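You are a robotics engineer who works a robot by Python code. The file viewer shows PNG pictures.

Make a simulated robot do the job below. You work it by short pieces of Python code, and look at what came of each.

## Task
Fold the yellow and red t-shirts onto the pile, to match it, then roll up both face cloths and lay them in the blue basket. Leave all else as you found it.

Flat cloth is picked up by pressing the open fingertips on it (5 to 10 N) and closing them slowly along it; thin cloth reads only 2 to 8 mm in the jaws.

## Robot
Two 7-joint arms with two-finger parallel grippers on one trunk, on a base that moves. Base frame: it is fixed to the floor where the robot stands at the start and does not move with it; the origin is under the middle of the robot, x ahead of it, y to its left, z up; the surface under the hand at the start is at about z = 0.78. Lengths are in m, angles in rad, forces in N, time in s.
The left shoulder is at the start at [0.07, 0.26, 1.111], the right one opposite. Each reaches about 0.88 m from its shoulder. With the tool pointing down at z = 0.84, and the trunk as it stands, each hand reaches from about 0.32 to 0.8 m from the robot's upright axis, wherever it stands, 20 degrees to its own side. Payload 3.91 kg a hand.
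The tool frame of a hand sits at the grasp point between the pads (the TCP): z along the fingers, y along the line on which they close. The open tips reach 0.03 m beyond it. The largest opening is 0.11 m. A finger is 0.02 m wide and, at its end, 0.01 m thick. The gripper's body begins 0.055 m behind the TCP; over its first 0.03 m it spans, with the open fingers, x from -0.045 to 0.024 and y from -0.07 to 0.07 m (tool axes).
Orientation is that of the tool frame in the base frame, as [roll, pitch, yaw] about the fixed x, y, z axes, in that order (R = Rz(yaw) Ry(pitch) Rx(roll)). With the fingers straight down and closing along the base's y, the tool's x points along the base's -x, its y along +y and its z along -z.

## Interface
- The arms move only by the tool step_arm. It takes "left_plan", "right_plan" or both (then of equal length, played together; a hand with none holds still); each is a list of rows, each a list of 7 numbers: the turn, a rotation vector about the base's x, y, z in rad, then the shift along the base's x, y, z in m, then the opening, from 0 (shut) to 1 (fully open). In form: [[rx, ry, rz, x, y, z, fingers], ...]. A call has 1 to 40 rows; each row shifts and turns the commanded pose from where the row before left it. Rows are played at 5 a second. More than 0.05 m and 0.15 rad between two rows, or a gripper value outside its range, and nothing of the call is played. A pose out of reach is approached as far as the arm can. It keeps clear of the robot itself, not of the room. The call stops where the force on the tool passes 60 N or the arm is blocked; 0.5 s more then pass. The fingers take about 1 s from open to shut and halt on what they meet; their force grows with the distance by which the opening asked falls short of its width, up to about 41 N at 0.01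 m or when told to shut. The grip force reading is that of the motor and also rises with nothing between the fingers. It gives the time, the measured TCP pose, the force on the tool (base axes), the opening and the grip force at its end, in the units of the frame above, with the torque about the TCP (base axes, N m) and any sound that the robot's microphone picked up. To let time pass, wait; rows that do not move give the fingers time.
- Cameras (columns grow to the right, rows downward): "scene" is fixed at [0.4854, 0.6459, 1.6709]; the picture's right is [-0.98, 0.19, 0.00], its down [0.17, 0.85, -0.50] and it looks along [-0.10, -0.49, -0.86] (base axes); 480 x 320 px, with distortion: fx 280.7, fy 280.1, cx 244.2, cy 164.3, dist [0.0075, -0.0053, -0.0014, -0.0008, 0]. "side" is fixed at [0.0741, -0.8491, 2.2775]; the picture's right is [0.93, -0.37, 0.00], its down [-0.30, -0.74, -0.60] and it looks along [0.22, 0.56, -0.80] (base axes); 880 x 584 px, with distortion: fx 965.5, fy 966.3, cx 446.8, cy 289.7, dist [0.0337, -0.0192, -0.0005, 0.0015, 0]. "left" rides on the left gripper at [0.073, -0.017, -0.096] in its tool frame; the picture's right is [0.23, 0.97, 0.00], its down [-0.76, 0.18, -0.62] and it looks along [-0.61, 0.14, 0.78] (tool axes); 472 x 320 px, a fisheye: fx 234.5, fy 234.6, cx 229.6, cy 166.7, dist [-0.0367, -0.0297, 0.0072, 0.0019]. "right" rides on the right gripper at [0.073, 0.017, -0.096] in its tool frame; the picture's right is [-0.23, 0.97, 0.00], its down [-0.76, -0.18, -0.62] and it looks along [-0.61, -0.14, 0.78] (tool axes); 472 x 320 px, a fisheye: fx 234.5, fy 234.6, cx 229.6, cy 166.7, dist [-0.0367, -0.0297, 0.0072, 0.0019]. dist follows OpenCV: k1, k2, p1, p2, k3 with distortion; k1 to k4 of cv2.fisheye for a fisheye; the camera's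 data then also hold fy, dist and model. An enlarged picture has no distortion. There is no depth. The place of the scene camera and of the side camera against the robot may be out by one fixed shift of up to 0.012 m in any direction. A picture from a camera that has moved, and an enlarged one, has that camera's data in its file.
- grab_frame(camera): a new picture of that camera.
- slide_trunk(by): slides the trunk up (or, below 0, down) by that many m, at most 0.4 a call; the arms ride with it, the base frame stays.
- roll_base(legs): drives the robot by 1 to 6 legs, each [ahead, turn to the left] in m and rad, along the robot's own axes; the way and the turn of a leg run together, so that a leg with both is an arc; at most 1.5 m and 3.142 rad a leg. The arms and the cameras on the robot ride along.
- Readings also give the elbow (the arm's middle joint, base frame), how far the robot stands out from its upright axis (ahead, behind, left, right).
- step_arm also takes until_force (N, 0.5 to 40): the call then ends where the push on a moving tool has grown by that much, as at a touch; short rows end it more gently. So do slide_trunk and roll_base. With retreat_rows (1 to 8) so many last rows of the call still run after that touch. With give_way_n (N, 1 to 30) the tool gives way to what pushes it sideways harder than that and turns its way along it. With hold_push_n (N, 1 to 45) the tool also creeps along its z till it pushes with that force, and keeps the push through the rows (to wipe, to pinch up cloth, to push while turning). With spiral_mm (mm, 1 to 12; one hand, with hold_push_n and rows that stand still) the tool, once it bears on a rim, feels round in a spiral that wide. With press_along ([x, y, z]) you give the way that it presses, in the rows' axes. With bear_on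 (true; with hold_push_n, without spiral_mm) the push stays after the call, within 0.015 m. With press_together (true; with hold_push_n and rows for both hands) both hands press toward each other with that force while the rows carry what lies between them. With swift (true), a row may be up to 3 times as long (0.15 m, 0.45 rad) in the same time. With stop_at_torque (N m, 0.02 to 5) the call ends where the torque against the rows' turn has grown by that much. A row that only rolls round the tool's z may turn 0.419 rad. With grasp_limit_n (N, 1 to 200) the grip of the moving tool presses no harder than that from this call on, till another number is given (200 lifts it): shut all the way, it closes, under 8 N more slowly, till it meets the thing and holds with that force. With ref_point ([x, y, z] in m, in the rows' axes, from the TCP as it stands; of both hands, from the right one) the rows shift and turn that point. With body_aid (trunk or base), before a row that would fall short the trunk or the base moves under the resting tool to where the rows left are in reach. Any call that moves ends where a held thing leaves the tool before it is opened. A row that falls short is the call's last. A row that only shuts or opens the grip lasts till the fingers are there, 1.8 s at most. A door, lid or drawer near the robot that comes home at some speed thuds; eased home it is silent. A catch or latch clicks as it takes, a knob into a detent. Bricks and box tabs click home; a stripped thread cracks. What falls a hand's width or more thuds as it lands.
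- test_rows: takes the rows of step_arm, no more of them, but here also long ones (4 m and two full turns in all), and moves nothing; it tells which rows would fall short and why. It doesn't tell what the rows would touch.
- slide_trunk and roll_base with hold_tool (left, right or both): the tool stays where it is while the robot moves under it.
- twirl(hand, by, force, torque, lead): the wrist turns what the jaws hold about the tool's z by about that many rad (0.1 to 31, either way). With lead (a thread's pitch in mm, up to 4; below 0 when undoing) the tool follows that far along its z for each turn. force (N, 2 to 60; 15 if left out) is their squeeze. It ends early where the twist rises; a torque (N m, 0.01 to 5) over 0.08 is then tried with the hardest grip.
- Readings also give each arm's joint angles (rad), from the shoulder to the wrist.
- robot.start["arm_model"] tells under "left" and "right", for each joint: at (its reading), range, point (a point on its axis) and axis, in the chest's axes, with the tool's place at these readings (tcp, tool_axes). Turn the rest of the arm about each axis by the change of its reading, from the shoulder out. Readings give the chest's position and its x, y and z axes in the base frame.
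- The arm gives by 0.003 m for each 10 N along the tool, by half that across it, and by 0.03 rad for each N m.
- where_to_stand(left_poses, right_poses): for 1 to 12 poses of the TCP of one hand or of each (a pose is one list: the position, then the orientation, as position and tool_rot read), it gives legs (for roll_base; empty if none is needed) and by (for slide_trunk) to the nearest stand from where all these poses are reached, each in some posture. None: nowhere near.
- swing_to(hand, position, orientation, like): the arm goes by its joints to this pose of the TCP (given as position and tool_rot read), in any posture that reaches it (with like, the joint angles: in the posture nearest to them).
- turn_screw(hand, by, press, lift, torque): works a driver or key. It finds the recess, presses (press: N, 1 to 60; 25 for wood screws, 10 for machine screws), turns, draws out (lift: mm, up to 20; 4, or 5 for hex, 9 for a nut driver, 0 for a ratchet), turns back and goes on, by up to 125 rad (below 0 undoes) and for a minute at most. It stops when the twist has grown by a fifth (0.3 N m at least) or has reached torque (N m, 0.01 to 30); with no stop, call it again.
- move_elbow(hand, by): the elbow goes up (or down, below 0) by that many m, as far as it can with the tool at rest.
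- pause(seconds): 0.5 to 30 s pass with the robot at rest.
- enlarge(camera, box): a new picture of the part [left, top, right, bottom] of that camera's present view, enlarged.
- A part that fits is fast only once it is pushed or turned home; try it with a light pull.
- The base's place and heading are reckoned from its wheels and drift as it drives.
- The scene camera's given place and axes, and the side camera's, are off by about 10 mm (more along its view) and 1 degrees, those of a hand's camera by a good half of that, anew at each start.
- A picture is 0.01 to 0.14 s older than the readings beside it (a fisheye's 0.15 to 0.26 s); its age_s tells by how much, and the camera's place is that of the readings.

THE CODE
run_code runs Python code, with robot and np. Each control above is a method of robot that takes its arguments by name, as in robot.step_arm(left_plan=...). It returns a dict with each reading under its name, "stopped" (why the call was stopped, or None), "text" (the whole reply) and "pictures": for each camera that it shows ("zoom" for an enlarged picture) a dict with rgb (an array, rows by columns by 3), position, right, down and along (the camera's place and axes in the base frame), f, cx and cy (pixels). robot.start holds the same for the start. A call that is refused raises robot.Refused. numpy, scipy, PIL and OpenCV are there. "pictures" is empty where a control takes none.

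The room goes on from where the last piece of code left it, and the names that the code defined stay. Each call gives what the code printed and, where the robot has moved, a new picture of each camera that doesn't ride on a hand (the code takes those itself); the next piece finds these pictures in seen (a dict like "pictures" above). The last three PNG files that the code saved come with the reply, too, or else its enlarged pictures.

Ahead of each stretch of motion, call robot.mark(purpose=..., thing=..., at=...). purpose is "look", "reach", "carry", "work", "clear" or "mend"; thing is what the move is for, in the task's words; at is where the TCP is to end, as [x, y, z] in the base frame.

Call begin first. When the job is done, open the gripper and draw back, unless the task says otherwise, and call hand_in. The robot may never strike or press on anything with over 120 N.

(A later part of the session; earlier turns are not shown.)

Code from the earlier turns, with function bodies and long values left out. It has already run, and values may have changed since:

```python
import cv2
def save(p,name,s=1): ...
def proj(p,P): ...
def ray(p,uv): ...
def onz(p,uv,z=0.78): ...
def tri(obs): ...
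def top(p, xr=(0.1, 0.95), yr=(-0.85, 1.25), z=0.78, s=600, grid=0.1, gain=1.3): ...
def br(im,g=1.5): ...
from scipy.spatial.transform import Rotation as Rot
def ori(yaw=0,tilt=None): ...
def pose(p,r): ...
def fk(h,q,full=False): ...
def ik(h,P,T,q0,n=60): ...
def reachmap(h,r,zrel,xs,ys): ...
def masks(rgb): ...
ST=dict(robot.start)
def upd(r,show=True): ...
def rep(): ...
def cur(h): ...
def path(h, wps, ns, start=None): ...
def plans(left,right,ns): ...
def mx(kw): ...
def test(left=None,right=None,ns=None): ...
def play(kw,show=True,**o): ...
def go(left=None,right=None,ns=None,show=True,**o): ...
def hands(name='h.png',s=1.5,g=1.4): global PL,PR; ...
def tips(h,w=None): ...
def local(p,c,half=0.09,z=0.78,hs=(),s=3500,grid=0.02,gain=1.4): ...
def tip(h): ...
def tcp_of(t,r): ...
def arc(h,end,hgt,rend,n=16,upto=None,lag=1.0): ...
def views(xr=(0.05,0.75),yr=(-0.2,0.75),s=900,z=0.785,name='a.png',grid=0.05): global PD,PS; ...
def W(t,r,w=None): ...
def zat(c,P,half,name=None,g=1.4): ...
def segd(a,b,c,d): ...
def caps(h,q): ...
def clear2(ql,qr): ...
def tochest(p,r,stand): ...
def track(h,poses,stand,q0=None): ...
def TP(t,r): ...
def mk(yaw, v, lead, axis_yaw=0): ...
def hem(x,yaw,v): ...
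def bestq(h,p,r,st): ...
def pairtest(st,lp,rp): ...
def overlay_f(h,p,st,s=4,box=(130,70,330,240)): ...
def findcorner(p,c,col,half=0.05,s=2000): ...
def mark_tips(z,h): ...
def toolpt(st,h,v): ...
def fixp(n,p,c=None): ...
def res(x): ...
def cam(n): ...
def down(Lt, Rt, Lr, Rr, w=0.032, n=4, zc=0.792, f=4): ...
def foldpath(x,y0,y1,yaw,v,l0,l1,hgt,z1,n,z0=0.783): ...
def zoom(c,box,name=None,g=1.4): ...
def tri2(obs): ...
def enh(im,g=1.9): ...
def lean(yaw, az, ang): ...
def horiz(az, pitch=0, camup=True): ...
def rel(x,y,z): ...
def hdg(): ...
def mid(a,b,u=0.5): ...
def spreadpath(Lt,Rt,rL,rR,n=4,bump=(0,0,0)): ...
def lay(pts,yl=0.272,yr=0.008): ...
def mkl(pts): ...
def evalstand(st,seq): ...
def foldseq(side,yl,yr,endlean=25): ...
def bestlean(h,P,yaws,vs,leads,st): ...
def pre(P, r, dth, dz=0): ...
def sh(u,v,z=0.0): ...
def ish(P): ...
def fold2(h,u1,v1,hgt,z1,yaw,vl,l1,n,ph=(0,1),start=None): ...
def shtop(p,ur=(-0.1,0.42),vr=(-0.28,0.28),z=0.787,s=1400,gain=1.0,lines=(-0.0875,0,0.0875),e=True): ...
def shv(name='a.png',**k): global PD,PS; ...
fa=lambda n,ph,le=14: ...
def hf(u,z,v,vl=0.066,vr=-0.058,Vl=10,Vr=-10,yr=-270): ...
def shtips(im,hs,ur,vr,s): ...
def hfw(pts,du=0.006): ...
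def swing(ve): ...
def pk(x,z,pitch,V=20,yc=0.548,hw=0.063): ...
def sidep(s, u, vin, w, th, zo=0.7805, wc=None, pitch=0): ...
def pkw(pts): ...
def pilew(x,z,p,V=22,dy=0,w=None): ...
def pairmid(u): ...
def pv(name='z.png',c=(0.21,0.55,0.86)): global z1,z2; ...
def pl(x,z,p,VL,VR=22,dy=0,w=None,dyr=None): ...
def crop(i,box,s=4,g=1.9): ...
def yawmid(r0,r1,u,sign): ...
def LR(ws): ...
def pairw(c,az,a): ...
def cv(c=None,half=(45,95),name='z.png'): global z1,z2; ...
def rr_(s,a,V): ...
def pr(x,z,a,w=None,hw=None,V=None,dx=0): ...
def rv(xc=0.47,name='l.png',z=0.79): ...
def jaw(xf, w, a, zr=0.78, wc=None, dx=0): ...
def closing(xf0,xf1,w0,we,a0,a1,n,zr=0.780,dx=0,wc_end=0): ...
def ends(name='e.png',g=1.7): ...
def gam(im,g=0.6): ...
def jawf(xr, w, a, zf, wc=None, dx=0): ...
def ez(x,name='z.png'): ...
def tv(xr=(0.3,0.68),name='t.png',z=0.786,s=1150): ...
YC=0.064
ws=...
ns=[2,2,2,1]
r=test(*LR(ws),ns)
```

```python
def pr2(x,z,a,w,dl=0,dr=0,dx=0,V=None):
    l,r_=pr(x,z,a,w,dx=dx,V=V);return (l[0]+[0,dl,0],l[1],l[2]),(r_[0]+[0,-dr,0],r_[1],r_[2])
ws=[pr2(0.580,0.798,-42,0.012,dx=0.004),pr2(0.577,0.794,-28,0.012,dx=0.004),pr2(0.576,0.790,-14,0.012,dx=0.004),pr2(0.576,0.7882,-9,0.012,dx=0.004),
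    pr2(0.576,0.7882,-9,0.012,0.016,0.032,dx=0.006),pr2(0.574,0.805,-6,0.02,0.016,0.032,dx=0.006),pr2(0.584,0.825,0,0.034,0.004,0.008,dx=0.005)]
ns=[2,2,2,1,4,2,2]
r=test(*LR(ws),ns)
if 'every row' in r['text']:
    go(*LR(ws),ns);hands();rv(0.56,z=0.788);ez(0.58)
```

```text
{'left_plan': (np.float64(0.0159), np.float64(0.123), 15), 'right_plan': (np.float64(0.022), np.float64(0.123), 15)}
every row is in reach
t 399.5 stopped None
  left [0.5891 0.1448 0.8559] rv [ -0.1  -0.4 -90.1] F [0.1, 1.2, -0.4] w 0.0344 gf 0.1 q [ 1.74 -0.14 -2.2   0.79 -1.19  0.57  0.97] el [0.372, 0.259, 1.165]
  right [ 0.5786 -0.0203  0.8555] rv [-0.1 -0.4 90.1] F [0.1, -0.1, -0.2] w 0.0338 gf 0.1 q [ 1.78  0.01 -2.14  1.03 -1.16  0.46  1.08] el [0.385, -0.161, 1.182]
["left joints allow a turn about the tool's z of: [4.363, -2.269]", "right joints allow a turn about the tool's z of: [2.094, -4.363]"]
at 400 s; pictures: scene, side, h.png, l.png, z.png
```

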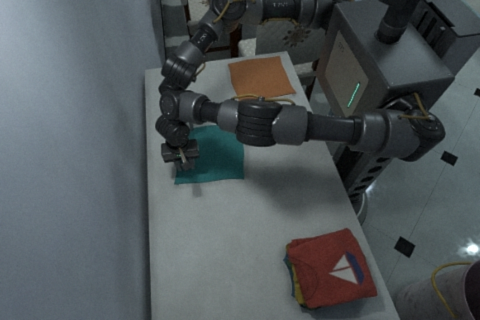

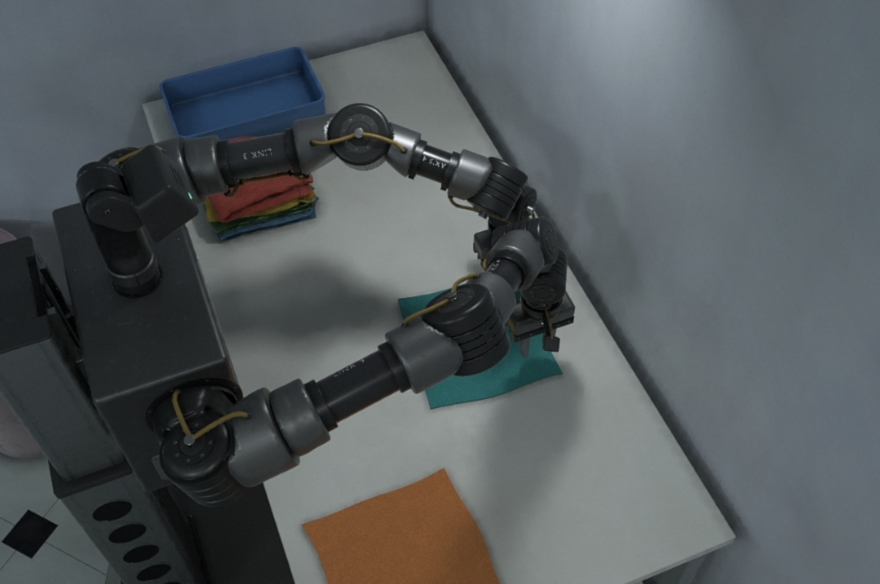

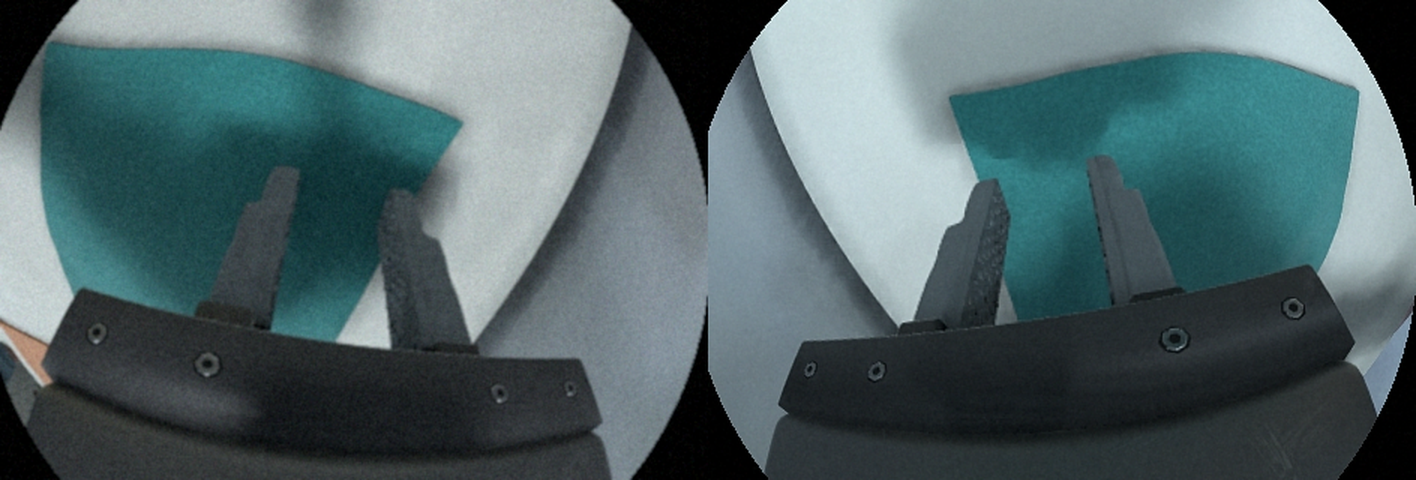

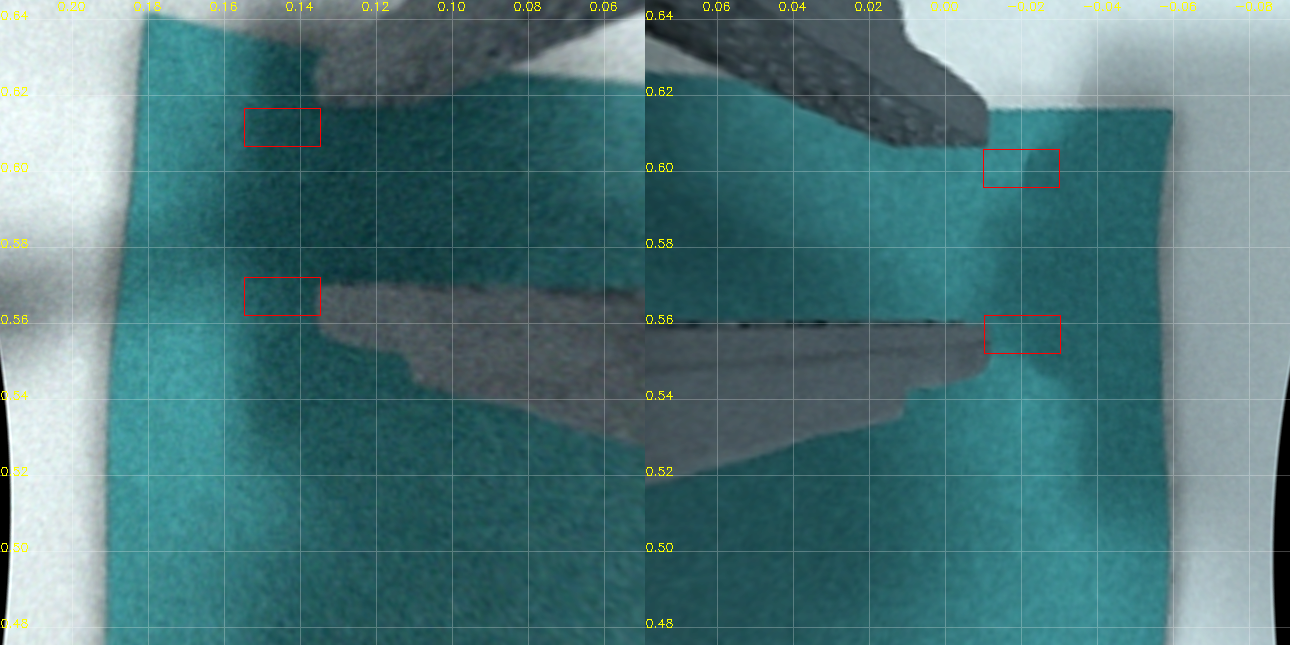

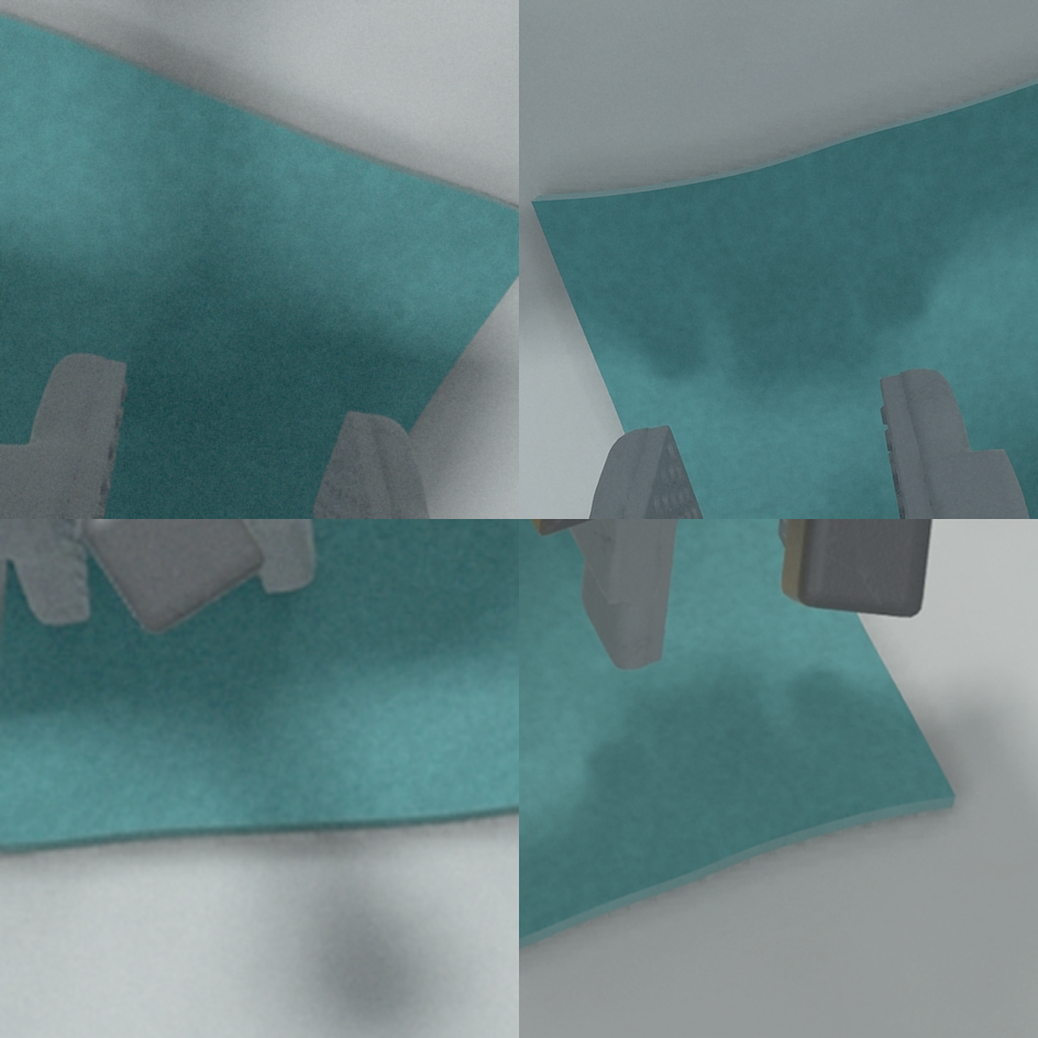

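```python
YC=0.061;HW=0.079
def pr3(xl,xr,z,a,w=None,V=None): return pr((xl+xr)/2,z,a,w,dx=(xl-xr)/2,V=V)
for a in(3,1.5):
    ws=[pr3(0.622,0.607,0.80,a,0.028),pr3(0.622,0.607,0.782,a,0.028),pr3(0.618,0.603,0.782,a+1,0)]
    r=test(*LR(ws),[3,2,3])
```

```text
{'left_plan': (np.float64(0.0193), np.float64(0.019), 8), 'right_plan': (np.float64(0.0171), np.float64(0.019), 8)}
left hand would fall short: row 2, 3 (row 2: joint 3 at its end (1 is at the shoulder); short by 0.009 m and 0.017 rad; another posture of the arm reaches the last pose; with body_aid the robot looks for a place from which the rows are in reach)
{'left_plan': (np.float64(0.0189), np.float64(0.01), 8), 'right_plan': (np.float64(0.0167), np.float64(0.011), 8)}
left hand would fall short: row 2, 3 (row 2: joint 3 at its end (1 is at the shoulder); short by 0.005 m and 0.0 rad; another posture of the arm reaches the last pose; with body_aid the robot looks for a place from which the rows are in reach)
at 400 s; pictures: scene, side
```

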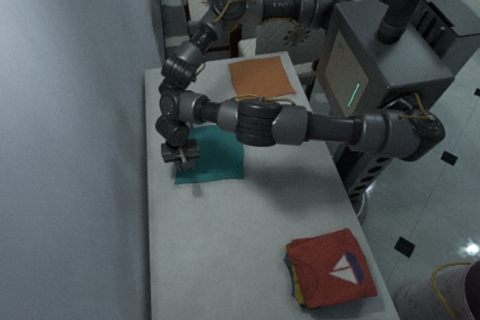

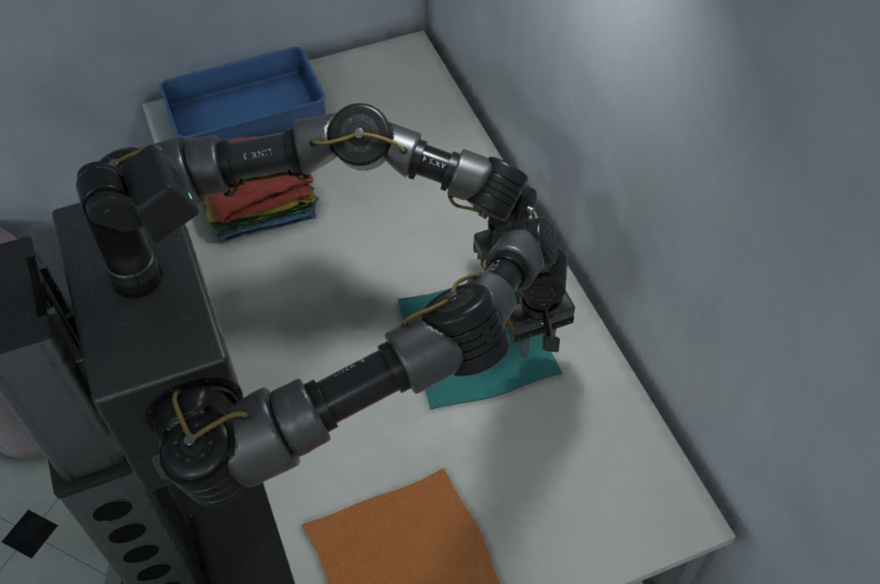

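```python
AZ=-4.5;X0=0.61;YC=0.061;HW=0.079;VV=5
def pr(x,z,a,w=None,hw=None,V=None,dx=0):
    hw=HW if hw is None else hw
    V=VV*min(1,max(0,-a/45)) if V is None else V
    Rz=Rot.from_euler('z',AZ,degrees=True);o=np.array([X0,YC,0])
    return W(o+Rz.apply([x+dx-X0,hw,z]),Rz*rr_(1,a,V),w),W(o+Rz.apply([x-dx-X0,-hw,z]),Rz*rr_(-1,a,V),w)
robot.mark(purpose='mend',thing='teal face cloth',at=[0.622,0.14,0.812])
upd(robot.roll_base(legs=[[0.035,0]]),False);print(ST['robot x, y, heading'],tip('left'),tip('right'))
hands();rv(0.60,z=0.785)
```

```text
[-0.0319, 0.0701, 0.014] [0.62329779 0.14544004 0.82650071] [ 0.61279767 -0.01973965  0.82640071]
at 401 s; pictures: scene, side, h.png, l.png
```

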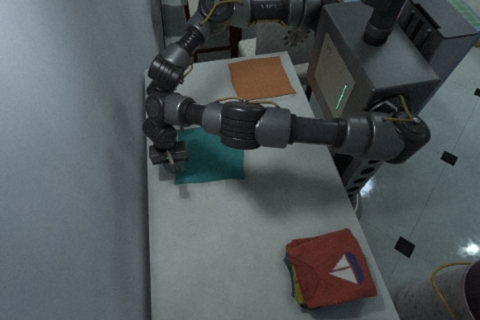

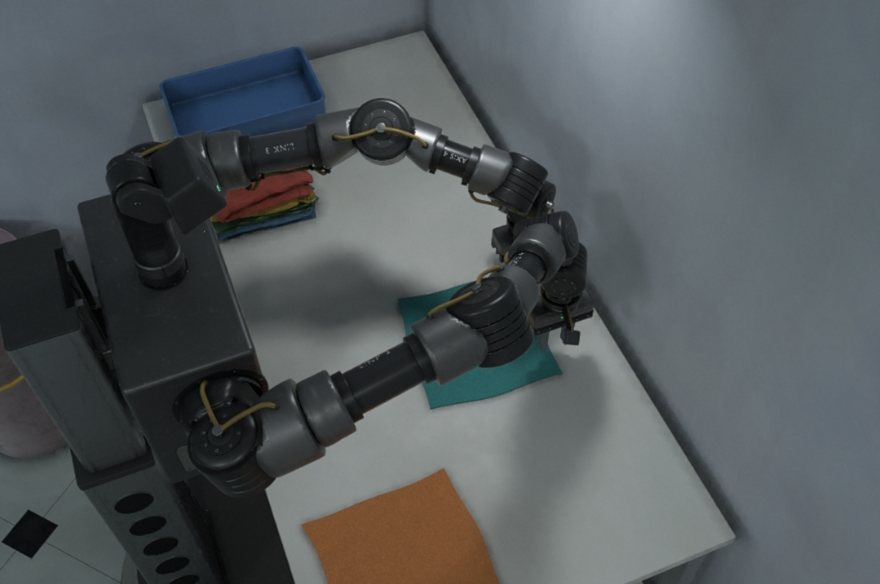

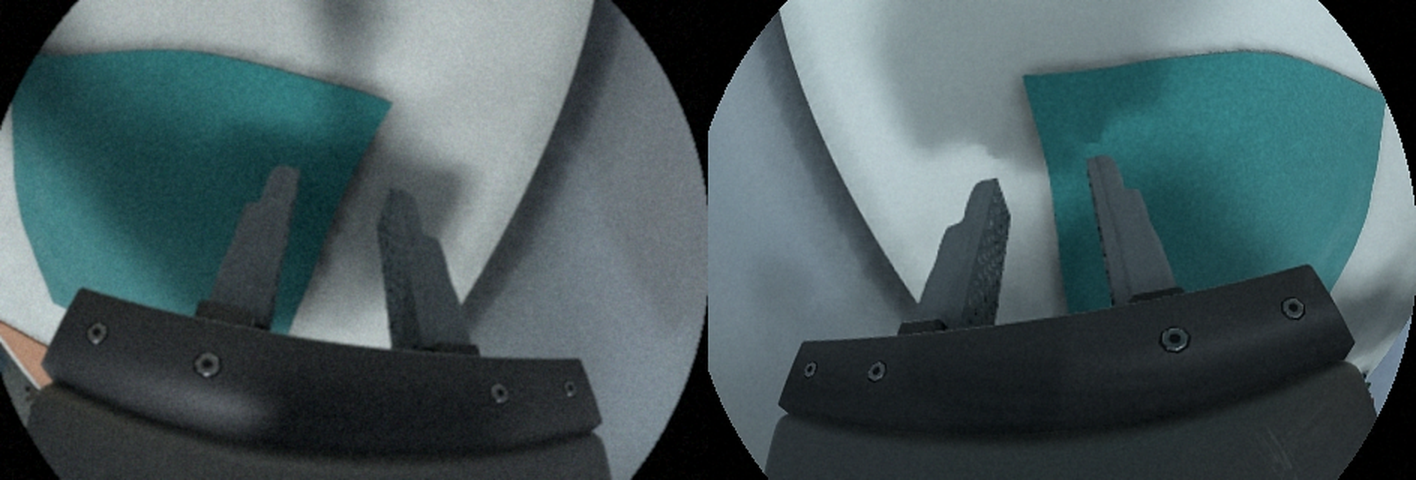

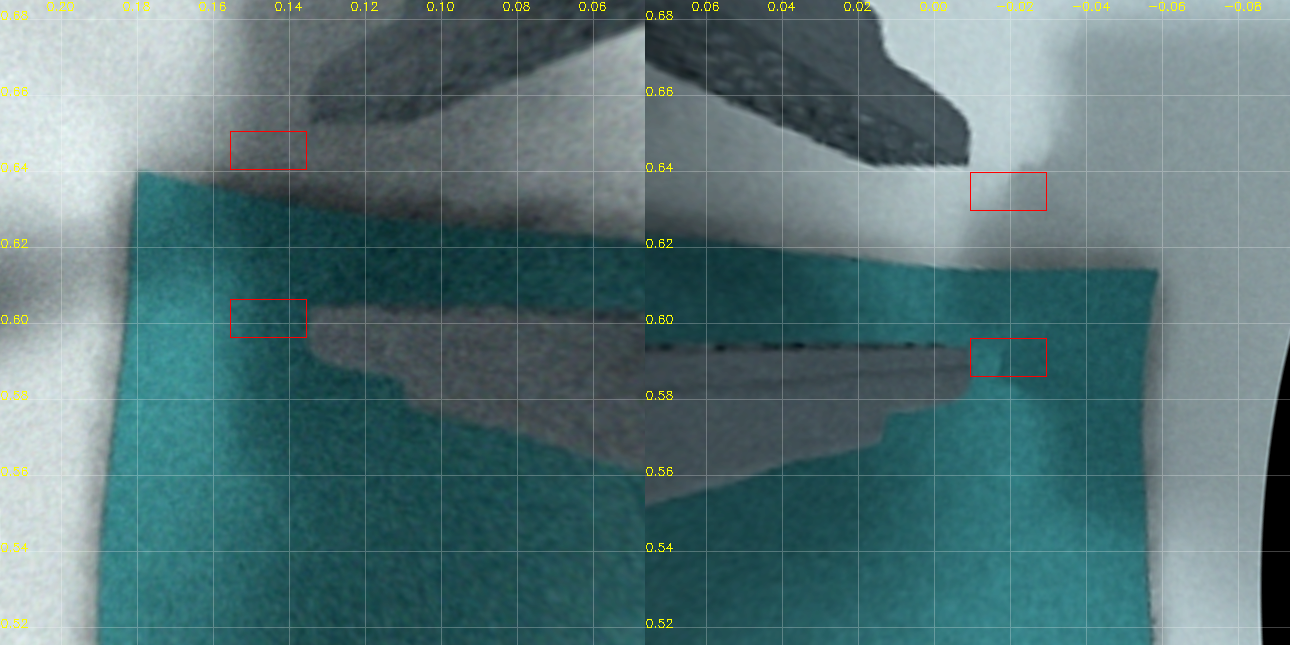

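```python
ws=[jaw(0.600,0.028,3,0.792,dx=0.002),jaw(0.600,0.027,3,0.782,dx=0.002),jaw(0.600,0.027,3,0.780,dx=0.002)]+closing(0.600,0.601,0.027,0.004,3,6,5,0.780,0.002)
ws.append(ws[-1]);ns=[2,1,1]+[1]*5+[2]
w2=[pr(0.600,0.796,-3,dx=0.002),pr(0.589,0.809,-15,dx=0.002),pr(0.572,0.812,-29,dx=0.001),pr(0.558,0.807,-41),pr(0.550,0.802,-48)];n2=[2,2,2,2,1]
r=test(*LR(ws+w2),ns+n2)
if 'every row' in r['text']:
    robot.mark(purpose='work',thing='teal face cloth',at=list(w2[-1][0][0]))
    go(*LR(ws),ns)
    if min(ST['left_grip_width'],ST['right_grip_width'])>0.0015:
        go(*LR(w2),n2)
    hands();tv(xr=(0.33,0.66),z=0.79,s=1150);cv([0.53,YC,0.80],half=(36,80),name='y.png')
```

```text
{'left_plan': (np.float64(0.0194), np.float64(0.123), 20), 'right_plan': (np.float64(0.0191), np.float64(0.123), 20)}
every row is in reach
t 403.7 stopped None
  left [0.6142 0.1395 0.8131] rv [ -4.7   4.7 -94.5] F [-0.1, -0.6, 6.1] w 0.0034 gf 26.1 q [ 1.64 -0.28 -2.45  0.56 -1.14  0.85  0.85] el [0.398, 0.2171, 1.119]
  right [ 0.5982 -0.0167  0.8129] rv [ 5.   4.5 85.6] F [0.2, 2.1, 6.7] w 0.004 gf 15.9 q [ 1.68 -0.04 -2.18  0.9  -1.19  0.55  1.07] el [0.422, -0.14, 1.144]
["left joints allow a turn about the tool's z of: [4.014, 0.0]", "right joints allow a turn about the tool's z of: [2.094, -4.363]"]
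t 406.0 stopped None
  left [0.536  0.1491 0.8192] rv [ 32.5 -43.  -90.2] F [-0.3, 0.1, 0.7] w 0.0034 gf 12.0 q [ 1.64  0.21 -2.07  1.96 -0.99 -0.95  1.52] el [0.411, 0.391, 1.132]
  right [ 0.5228 -0.0148  0.8194] rv [-35.1 -39.3  82.2] F [0.7, -0.7, -1.4] w 0.0031 gf 12.4 q [ 1.71  0.06 -2.19  2.   -1.29 -0.9   2.1 ] el [0.425, -0.179, 1.156]
["left joints allow a turn about the tool's z of: [4.712, -1.745]", "right joints allow a turn about the tool's z of: [0.873, -5.236]"]
at 406 s; pictures: scene, side, h.png, t.png, y.png
```

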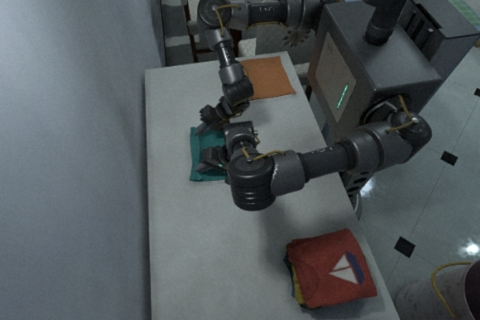

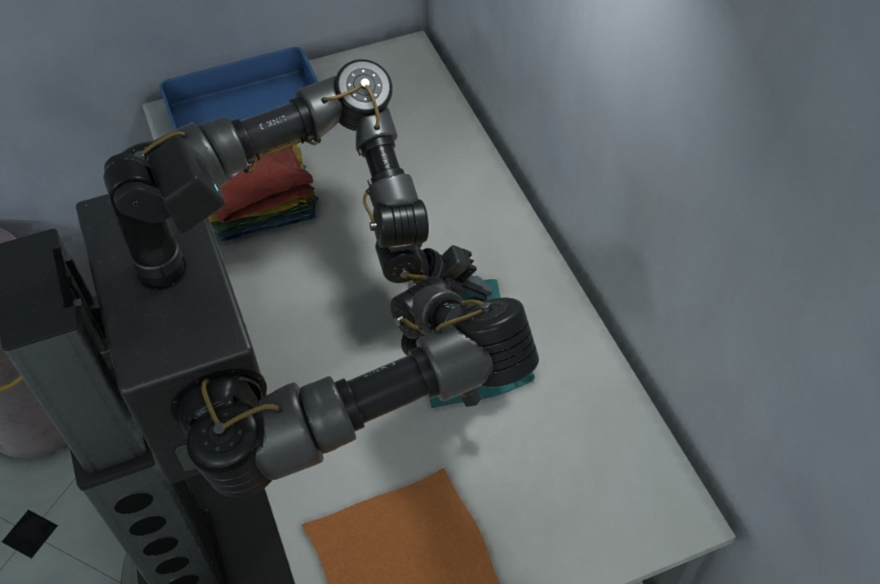

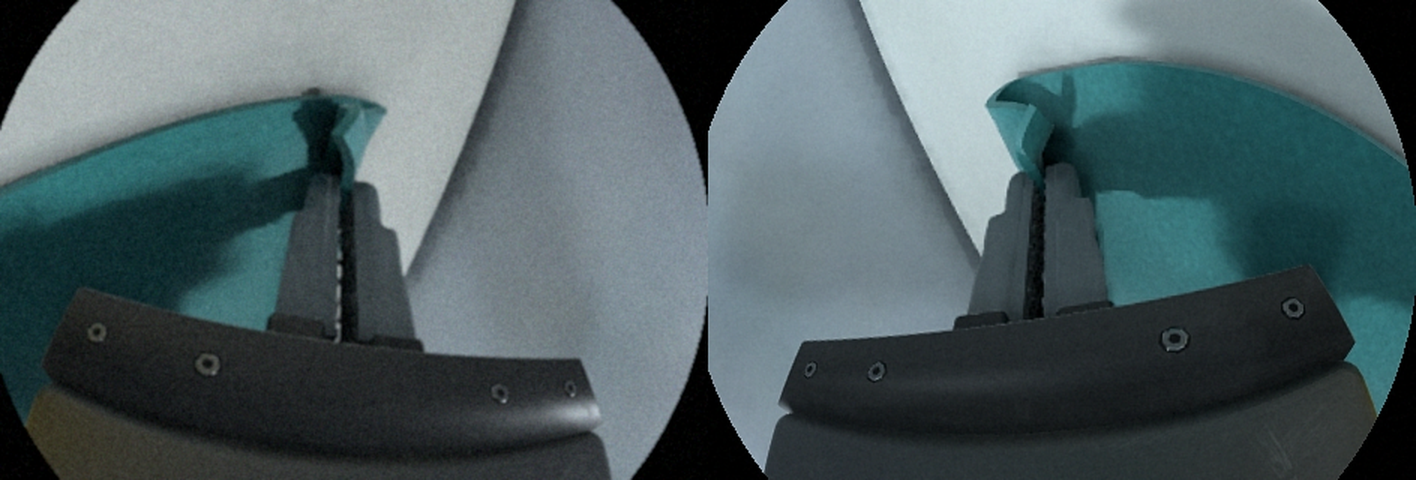

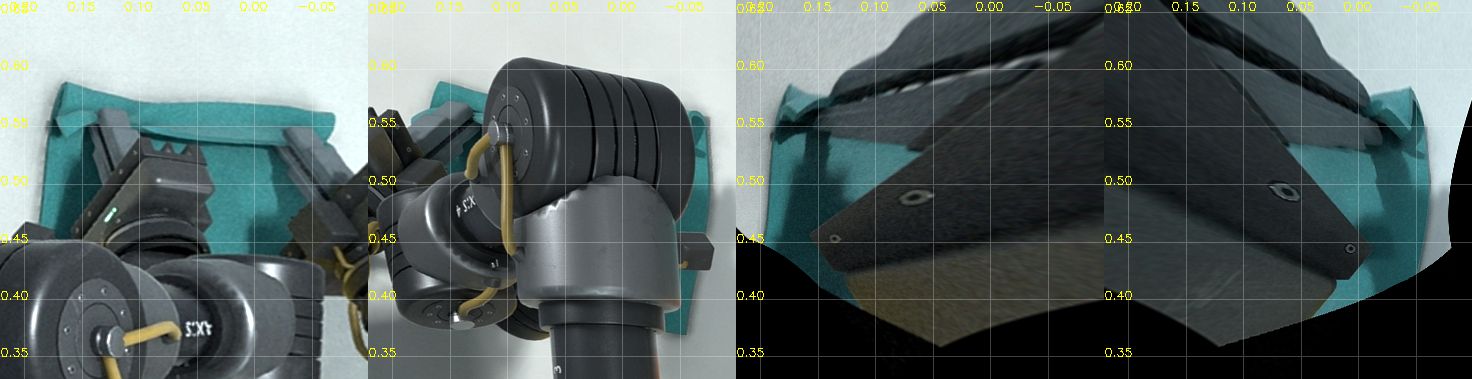

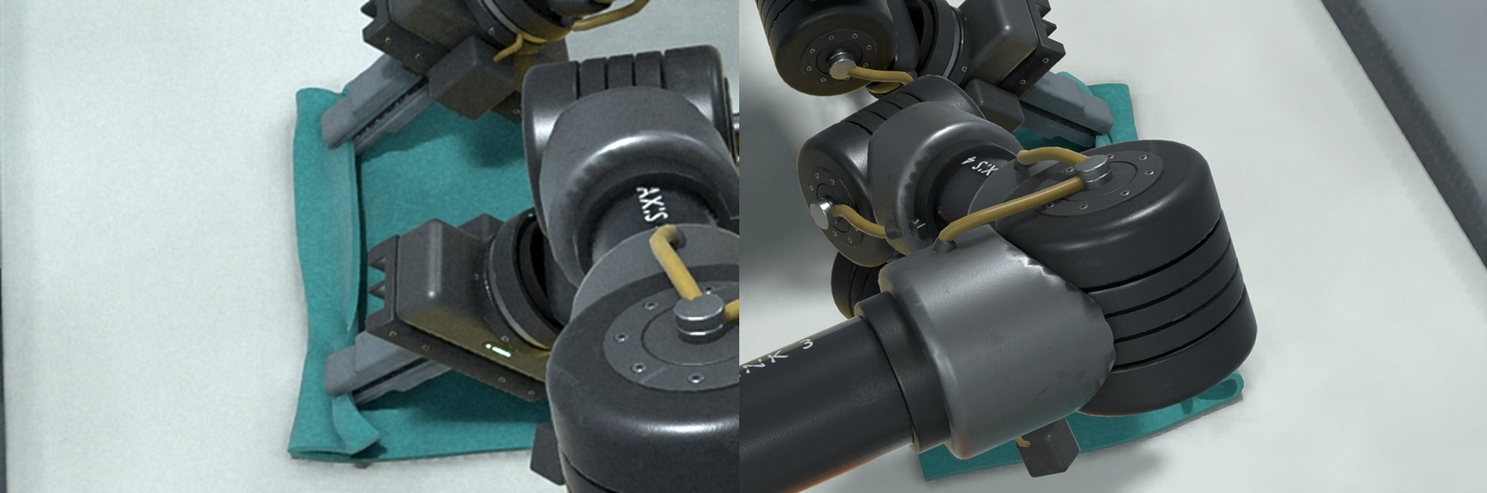

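```python
ws=[pr(0.546,0.801,-48,dx=0.002),pr(0.542,0.8015,-48,0.016,dx=0.002),pr(0.518,0.805,-48,0.018,dx=0.002),pr(0.522,0.825,-34,0.028),pr(0.55,0.832,-8,0.04),pr(0.556,0.828,6,0.042)]
ns=[1,2,2,2,4,2]
r=test(*LR(ws),ns)
def cf(p,xr,z,s=3800,vr=None,gain=1.6,hs=()):
    # view in the cloth frame
    vr=(-0.14,0.14) if vr is None else vr
    W_=int((vr[1]-vr[0])*s);H=int((xr[1]-xr[0])*s);Rz=Rot.from_euler('z',AZ,degrees=True).as_matrix();o=np.array([X0,YC,0])
    U,V=np.meshgrid(xr[1]-np.arange(H)/s,vr[1]-np.arange(W_)/s,indexing='ij')
    P=np.stack([U-X0,V,np.full_like(U,z)],-1)@Rz.T+o
    uv=proj(p,P).astype(np.float32);im=np.ascontiguousarray(gam(cv2.remap(p['rgb'],uv[...,0],uv[...,1],cv2.INTER_CUBIC)))
    o2=im.copy()
    for x in np.arange(np.ceil(xr[0]/0.01)*0.01,xr[1],0.01):
        y=int((xr[1]-x)*s);cv2.line(o2,(0,y),(W_,y),(255,255,255),1)
    im=cv2.addWeighted(o2,0.15,im,0.85,0)
    for x in np.arange(np.ceil(xr[0]/0.02)*0.02,xr[1],0.02): cv2.putText(im,'%.2f'%x,(0,int((xr[1]-x)*s)+4),0,0.45,(255,255,0),1)
    for v in np.arange(np.ceil(vr[0]/0.02)*0.02,vr[1],0.02): cv2.putText(im,'%.2f'%v,(int((vr[1]-v)*s)-16,12),0,0.4,(255,255,0),1)
    for h in hs:
        for t in tips(h):
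            q=(t-o)@Rz;uvp=np.c_[(vr[1]-q[:,1])*s,(xr[1]-X0-q[:,0])*s].astype(np.int32);cv2.polylines(im,[uvp],True,(255,0,0),1)
    return im
def rv(xc,z=0.79,name='l.png',h=0.07):
    xr=(xc-h,xc+h);save(np.hstack([cf(PL,xr,z,4400,(0,0.15),hs=['left']),cf(PR,xr,z,4400,(-0.15,0),hs=['right'])]),name)
if 'every row' in r['text']:
    go(*LR(ws),ns);hands();rv(0.54)
```

```text
{'left_plan': (np.float64(0.0139), np.float64(0.123), 13), 'right_plan': (np.float64(0.015), np.float64(0.123), 13)}
every row is in reach
t 409.5 stopped None
  left [0.5652 0.1439 0.8577] rv [ -4.2   5.3 -94.7] F [-0.5, 1.0, -0.2] w 0.0401 gf 0.1 q [ 1.77 -0.05 -2.07  1.07 -1.28  0.5   1.01] el [0.409, 0.292, 1.18]
  right [ 0.5526 -0.0135  0.858 ] rv [ 4.8  4.2 85.2] F [0.3, -0.1, 0.2] w 0.043 gf 0.0 q [ 1.84  0.07 -2.14  1.31 -1.12  0.49  1.35] el [0.417, -0.183, 1.204]
["left joints allow a turn about the tool's z of: [4.363, -2.094]", "right joints allow a turn about the tool's z of: [1.745, -4.538]"]
at 409 s; pictures: scene, side, h.png, l.png
```

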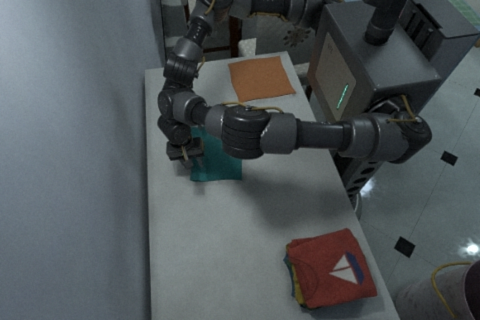

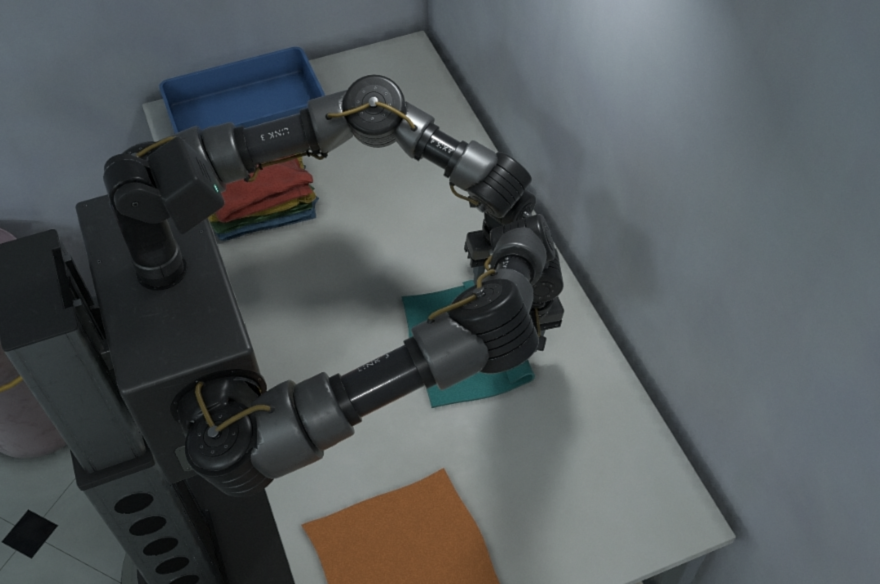

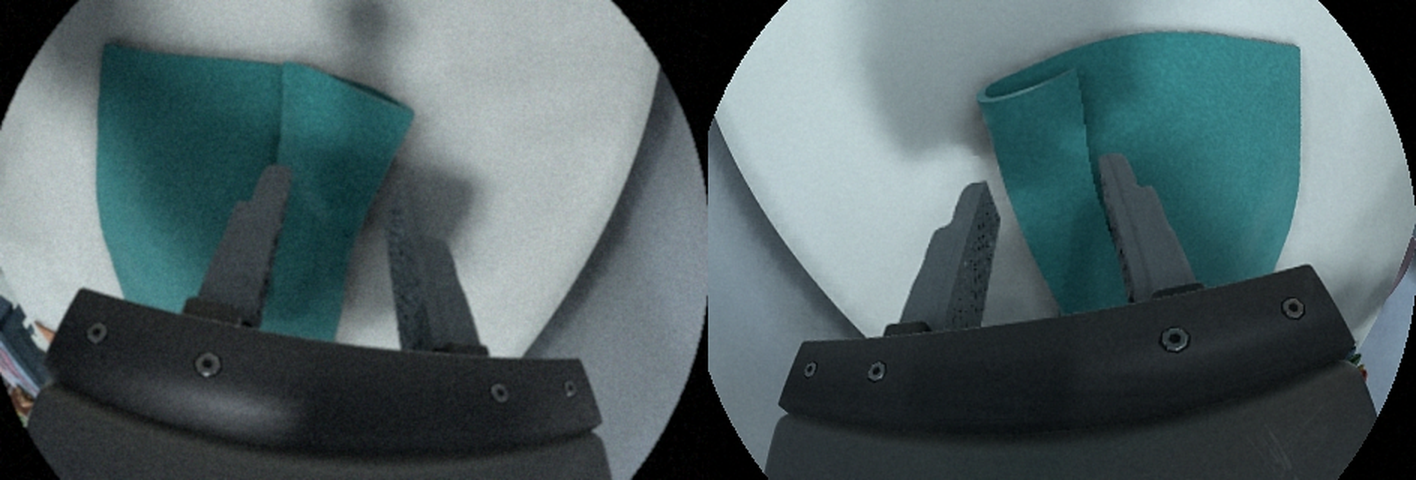

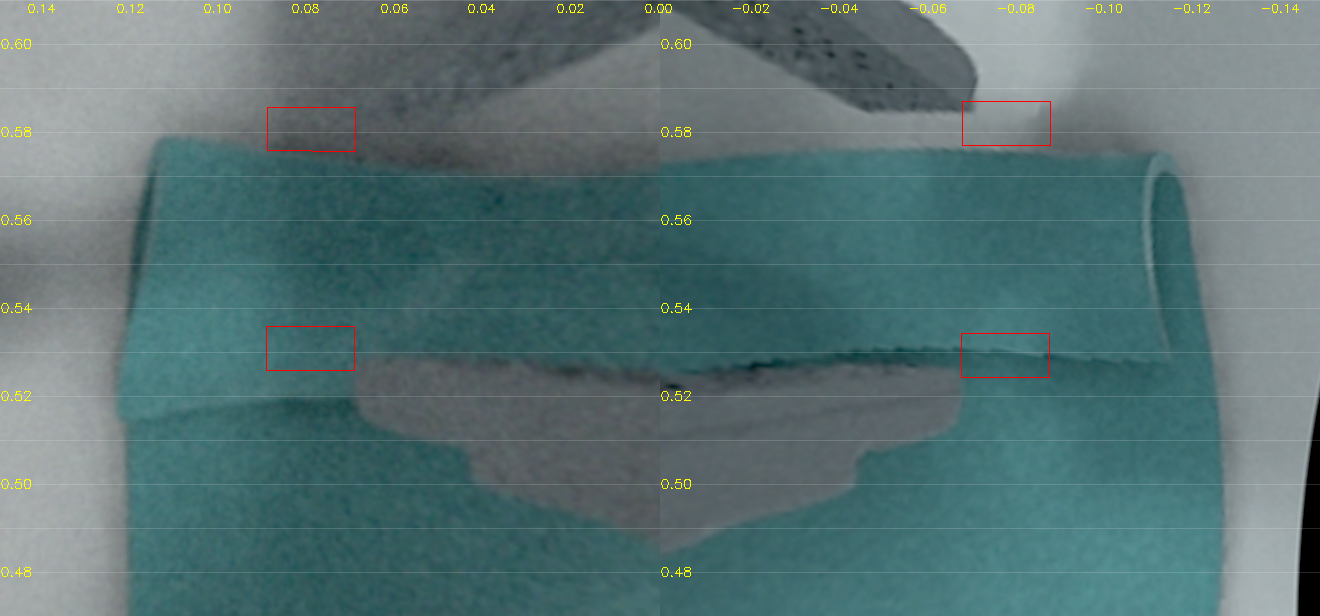

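```python
def one(s,x,z,a,w,hw=None,V=None):
    return pr(x,z,a,w,hw=hw,V=V)[0 if s>0 else 1]
def jz(s,xf,xr,a,zf,wc=None):
    # faces at xf (front) and xr (rear); a>=0; zf: height of the front fingertip's inner edge
    t=np.radians(a);w=(xr-xf)/np.cos(t)
    return one(s,(xf+xr)/2,zf-w/2*np.sin(t),a,w if wc is None else wc)
def squeeze(s,xf0,xr0,xr1,we,a0,a1,zf,n,wend=0.0,zf1=None):
    ws=[];w0=xr0-xf0;zf1=zf if zf1 is None else zf1
    for i in range(1,n+1):
        wc=w0+(wend-w0)*i/n;w=max(wc,we);g=(w0-w)/(w0-we);xr=xr0+(xr1-xr0)*g
        ws.append(jz(s,xr-w,xr,a0+(a1-a0)*g,zf+(zf1-zf)*g,wc))
    return ws
Lw=[jz(1,0.514,0.581,2,0.80),jz(1,0.515,0.579,2,0.7875),jz(1,0.515,0.579,2,0.7846)]
Rw=[jz(-1,0.524,0.582,2,0.80),jz(-1,0.525,0.580,2,0.7875),jz(-1,0.525,0.580,2,0.7846)]
r=test(Lw,Rw,[2,1,1])
if 'every row' in r['text']:
    go(Lw,Rw,[2,1,1]);hands()
    print([np.round(t[:,2].min(),4) for h in('left','right') for t in tips(h)])
```

```text
{'left_plan': (np.float64(0.0166), np.float64(0.035), 4), 'right_plan': (np.float64(0.0155), np.float64(0.033), 4)}
every row is in reach
t 410.6 stopped None
  left [0.5538 0.1446 0.8137] rv [ -2.    1.5 -94.3] F [0.1, 0.7, 0.6] w 0.0644 gf 0.2 q [ 1.69  0.02 -2.02  1.21 -1.2   0.31  1.12] el [0.415, 0.318, 1.153]
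  right [ 0.5476 -0.0133  0.8138] rv [ 1.4  1.7 85.2] F [0.7, -0.3, 0.8] w 0.0553 gf 0.1 q [ 1.76  0.09 -2.14  1.37 -1.08  0.33  1.4 ] el [0.422, -0.188, 1.176]
["left joints allow a turn about the tool's z of: [4.363, -1.92]", "right joints allow a turn about the tool's z of: [1.745, -4.538]"]
[np.float64(0.782), np.float64(0.7849), np.float64(0.7847), np.float64(0.7825)]
at 411 s; pictures: scene, side, h.png
```

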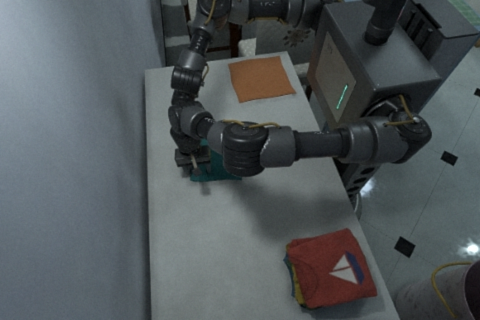

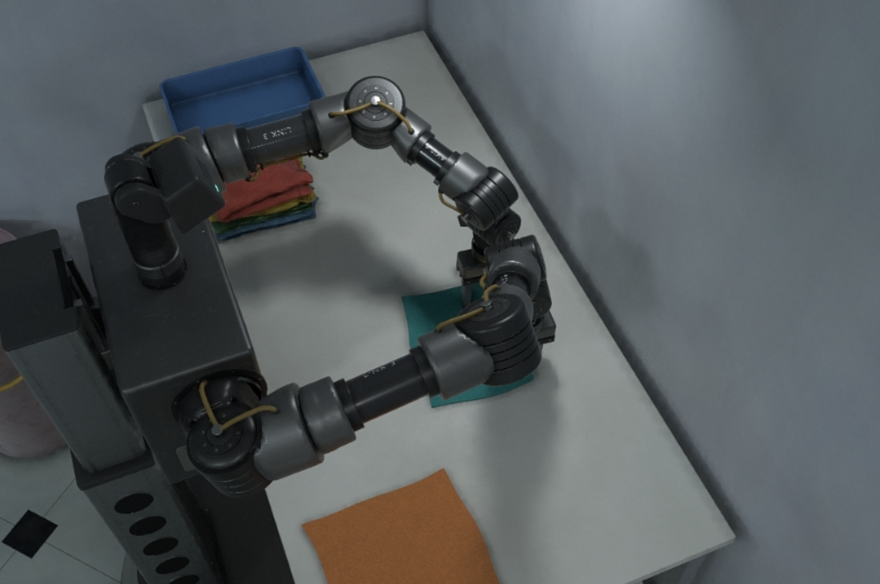

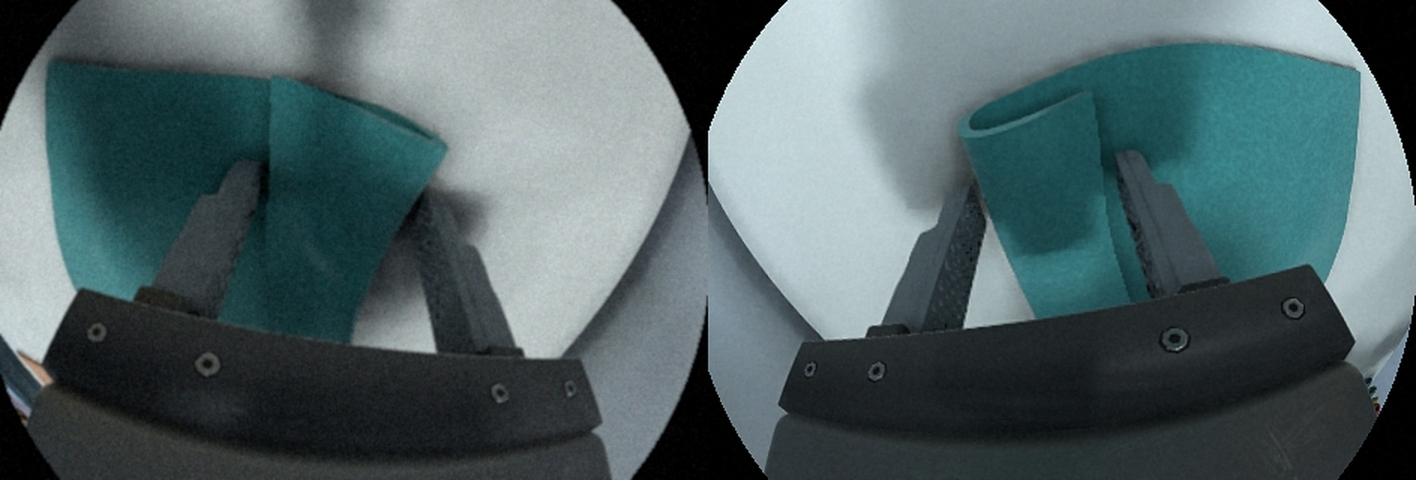

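```python
Lw=squeeze(1,0.515,0.579,0.571,0.006,2,5,0.785,10);Rw=squeeze(-1,0.525,0.580,0.563,0.006,2,5,0.785,10)
go(Lw[:6],Rw[:6],[1]*6);hands();ez(0.55)
```

```text
t 412.3 stopped None
  left [0.5702 0.1435 0.8134] rv [ -3.    3.5 -94.5] F [-0.3, 0.5, 0.0] w 0.0436 gf 0.3 q [ 1.69 -0.05 -2.07  1.04 -1.22  0.41  1.02] el [0.413, 0.293, 1.149]
  right [ 0.5541 -0.014   0.8136] rv [ 3.6  2.7 85.8] F [-0.2, -0.1, 0.6] w 0.034 gf 0.2 q [ 1.76  0.08 -2.15  1.3  -1.08  0.39  1.34] el [0.423, -0.184, 1.173]
["left joints allow a turn about the tool's z of: [4.363, -2.094]", "right joints allow a turn about the tool's z of: [1.745, -4.538]"]
at 413 s; pictures: scene, side, h.png, z.png
```

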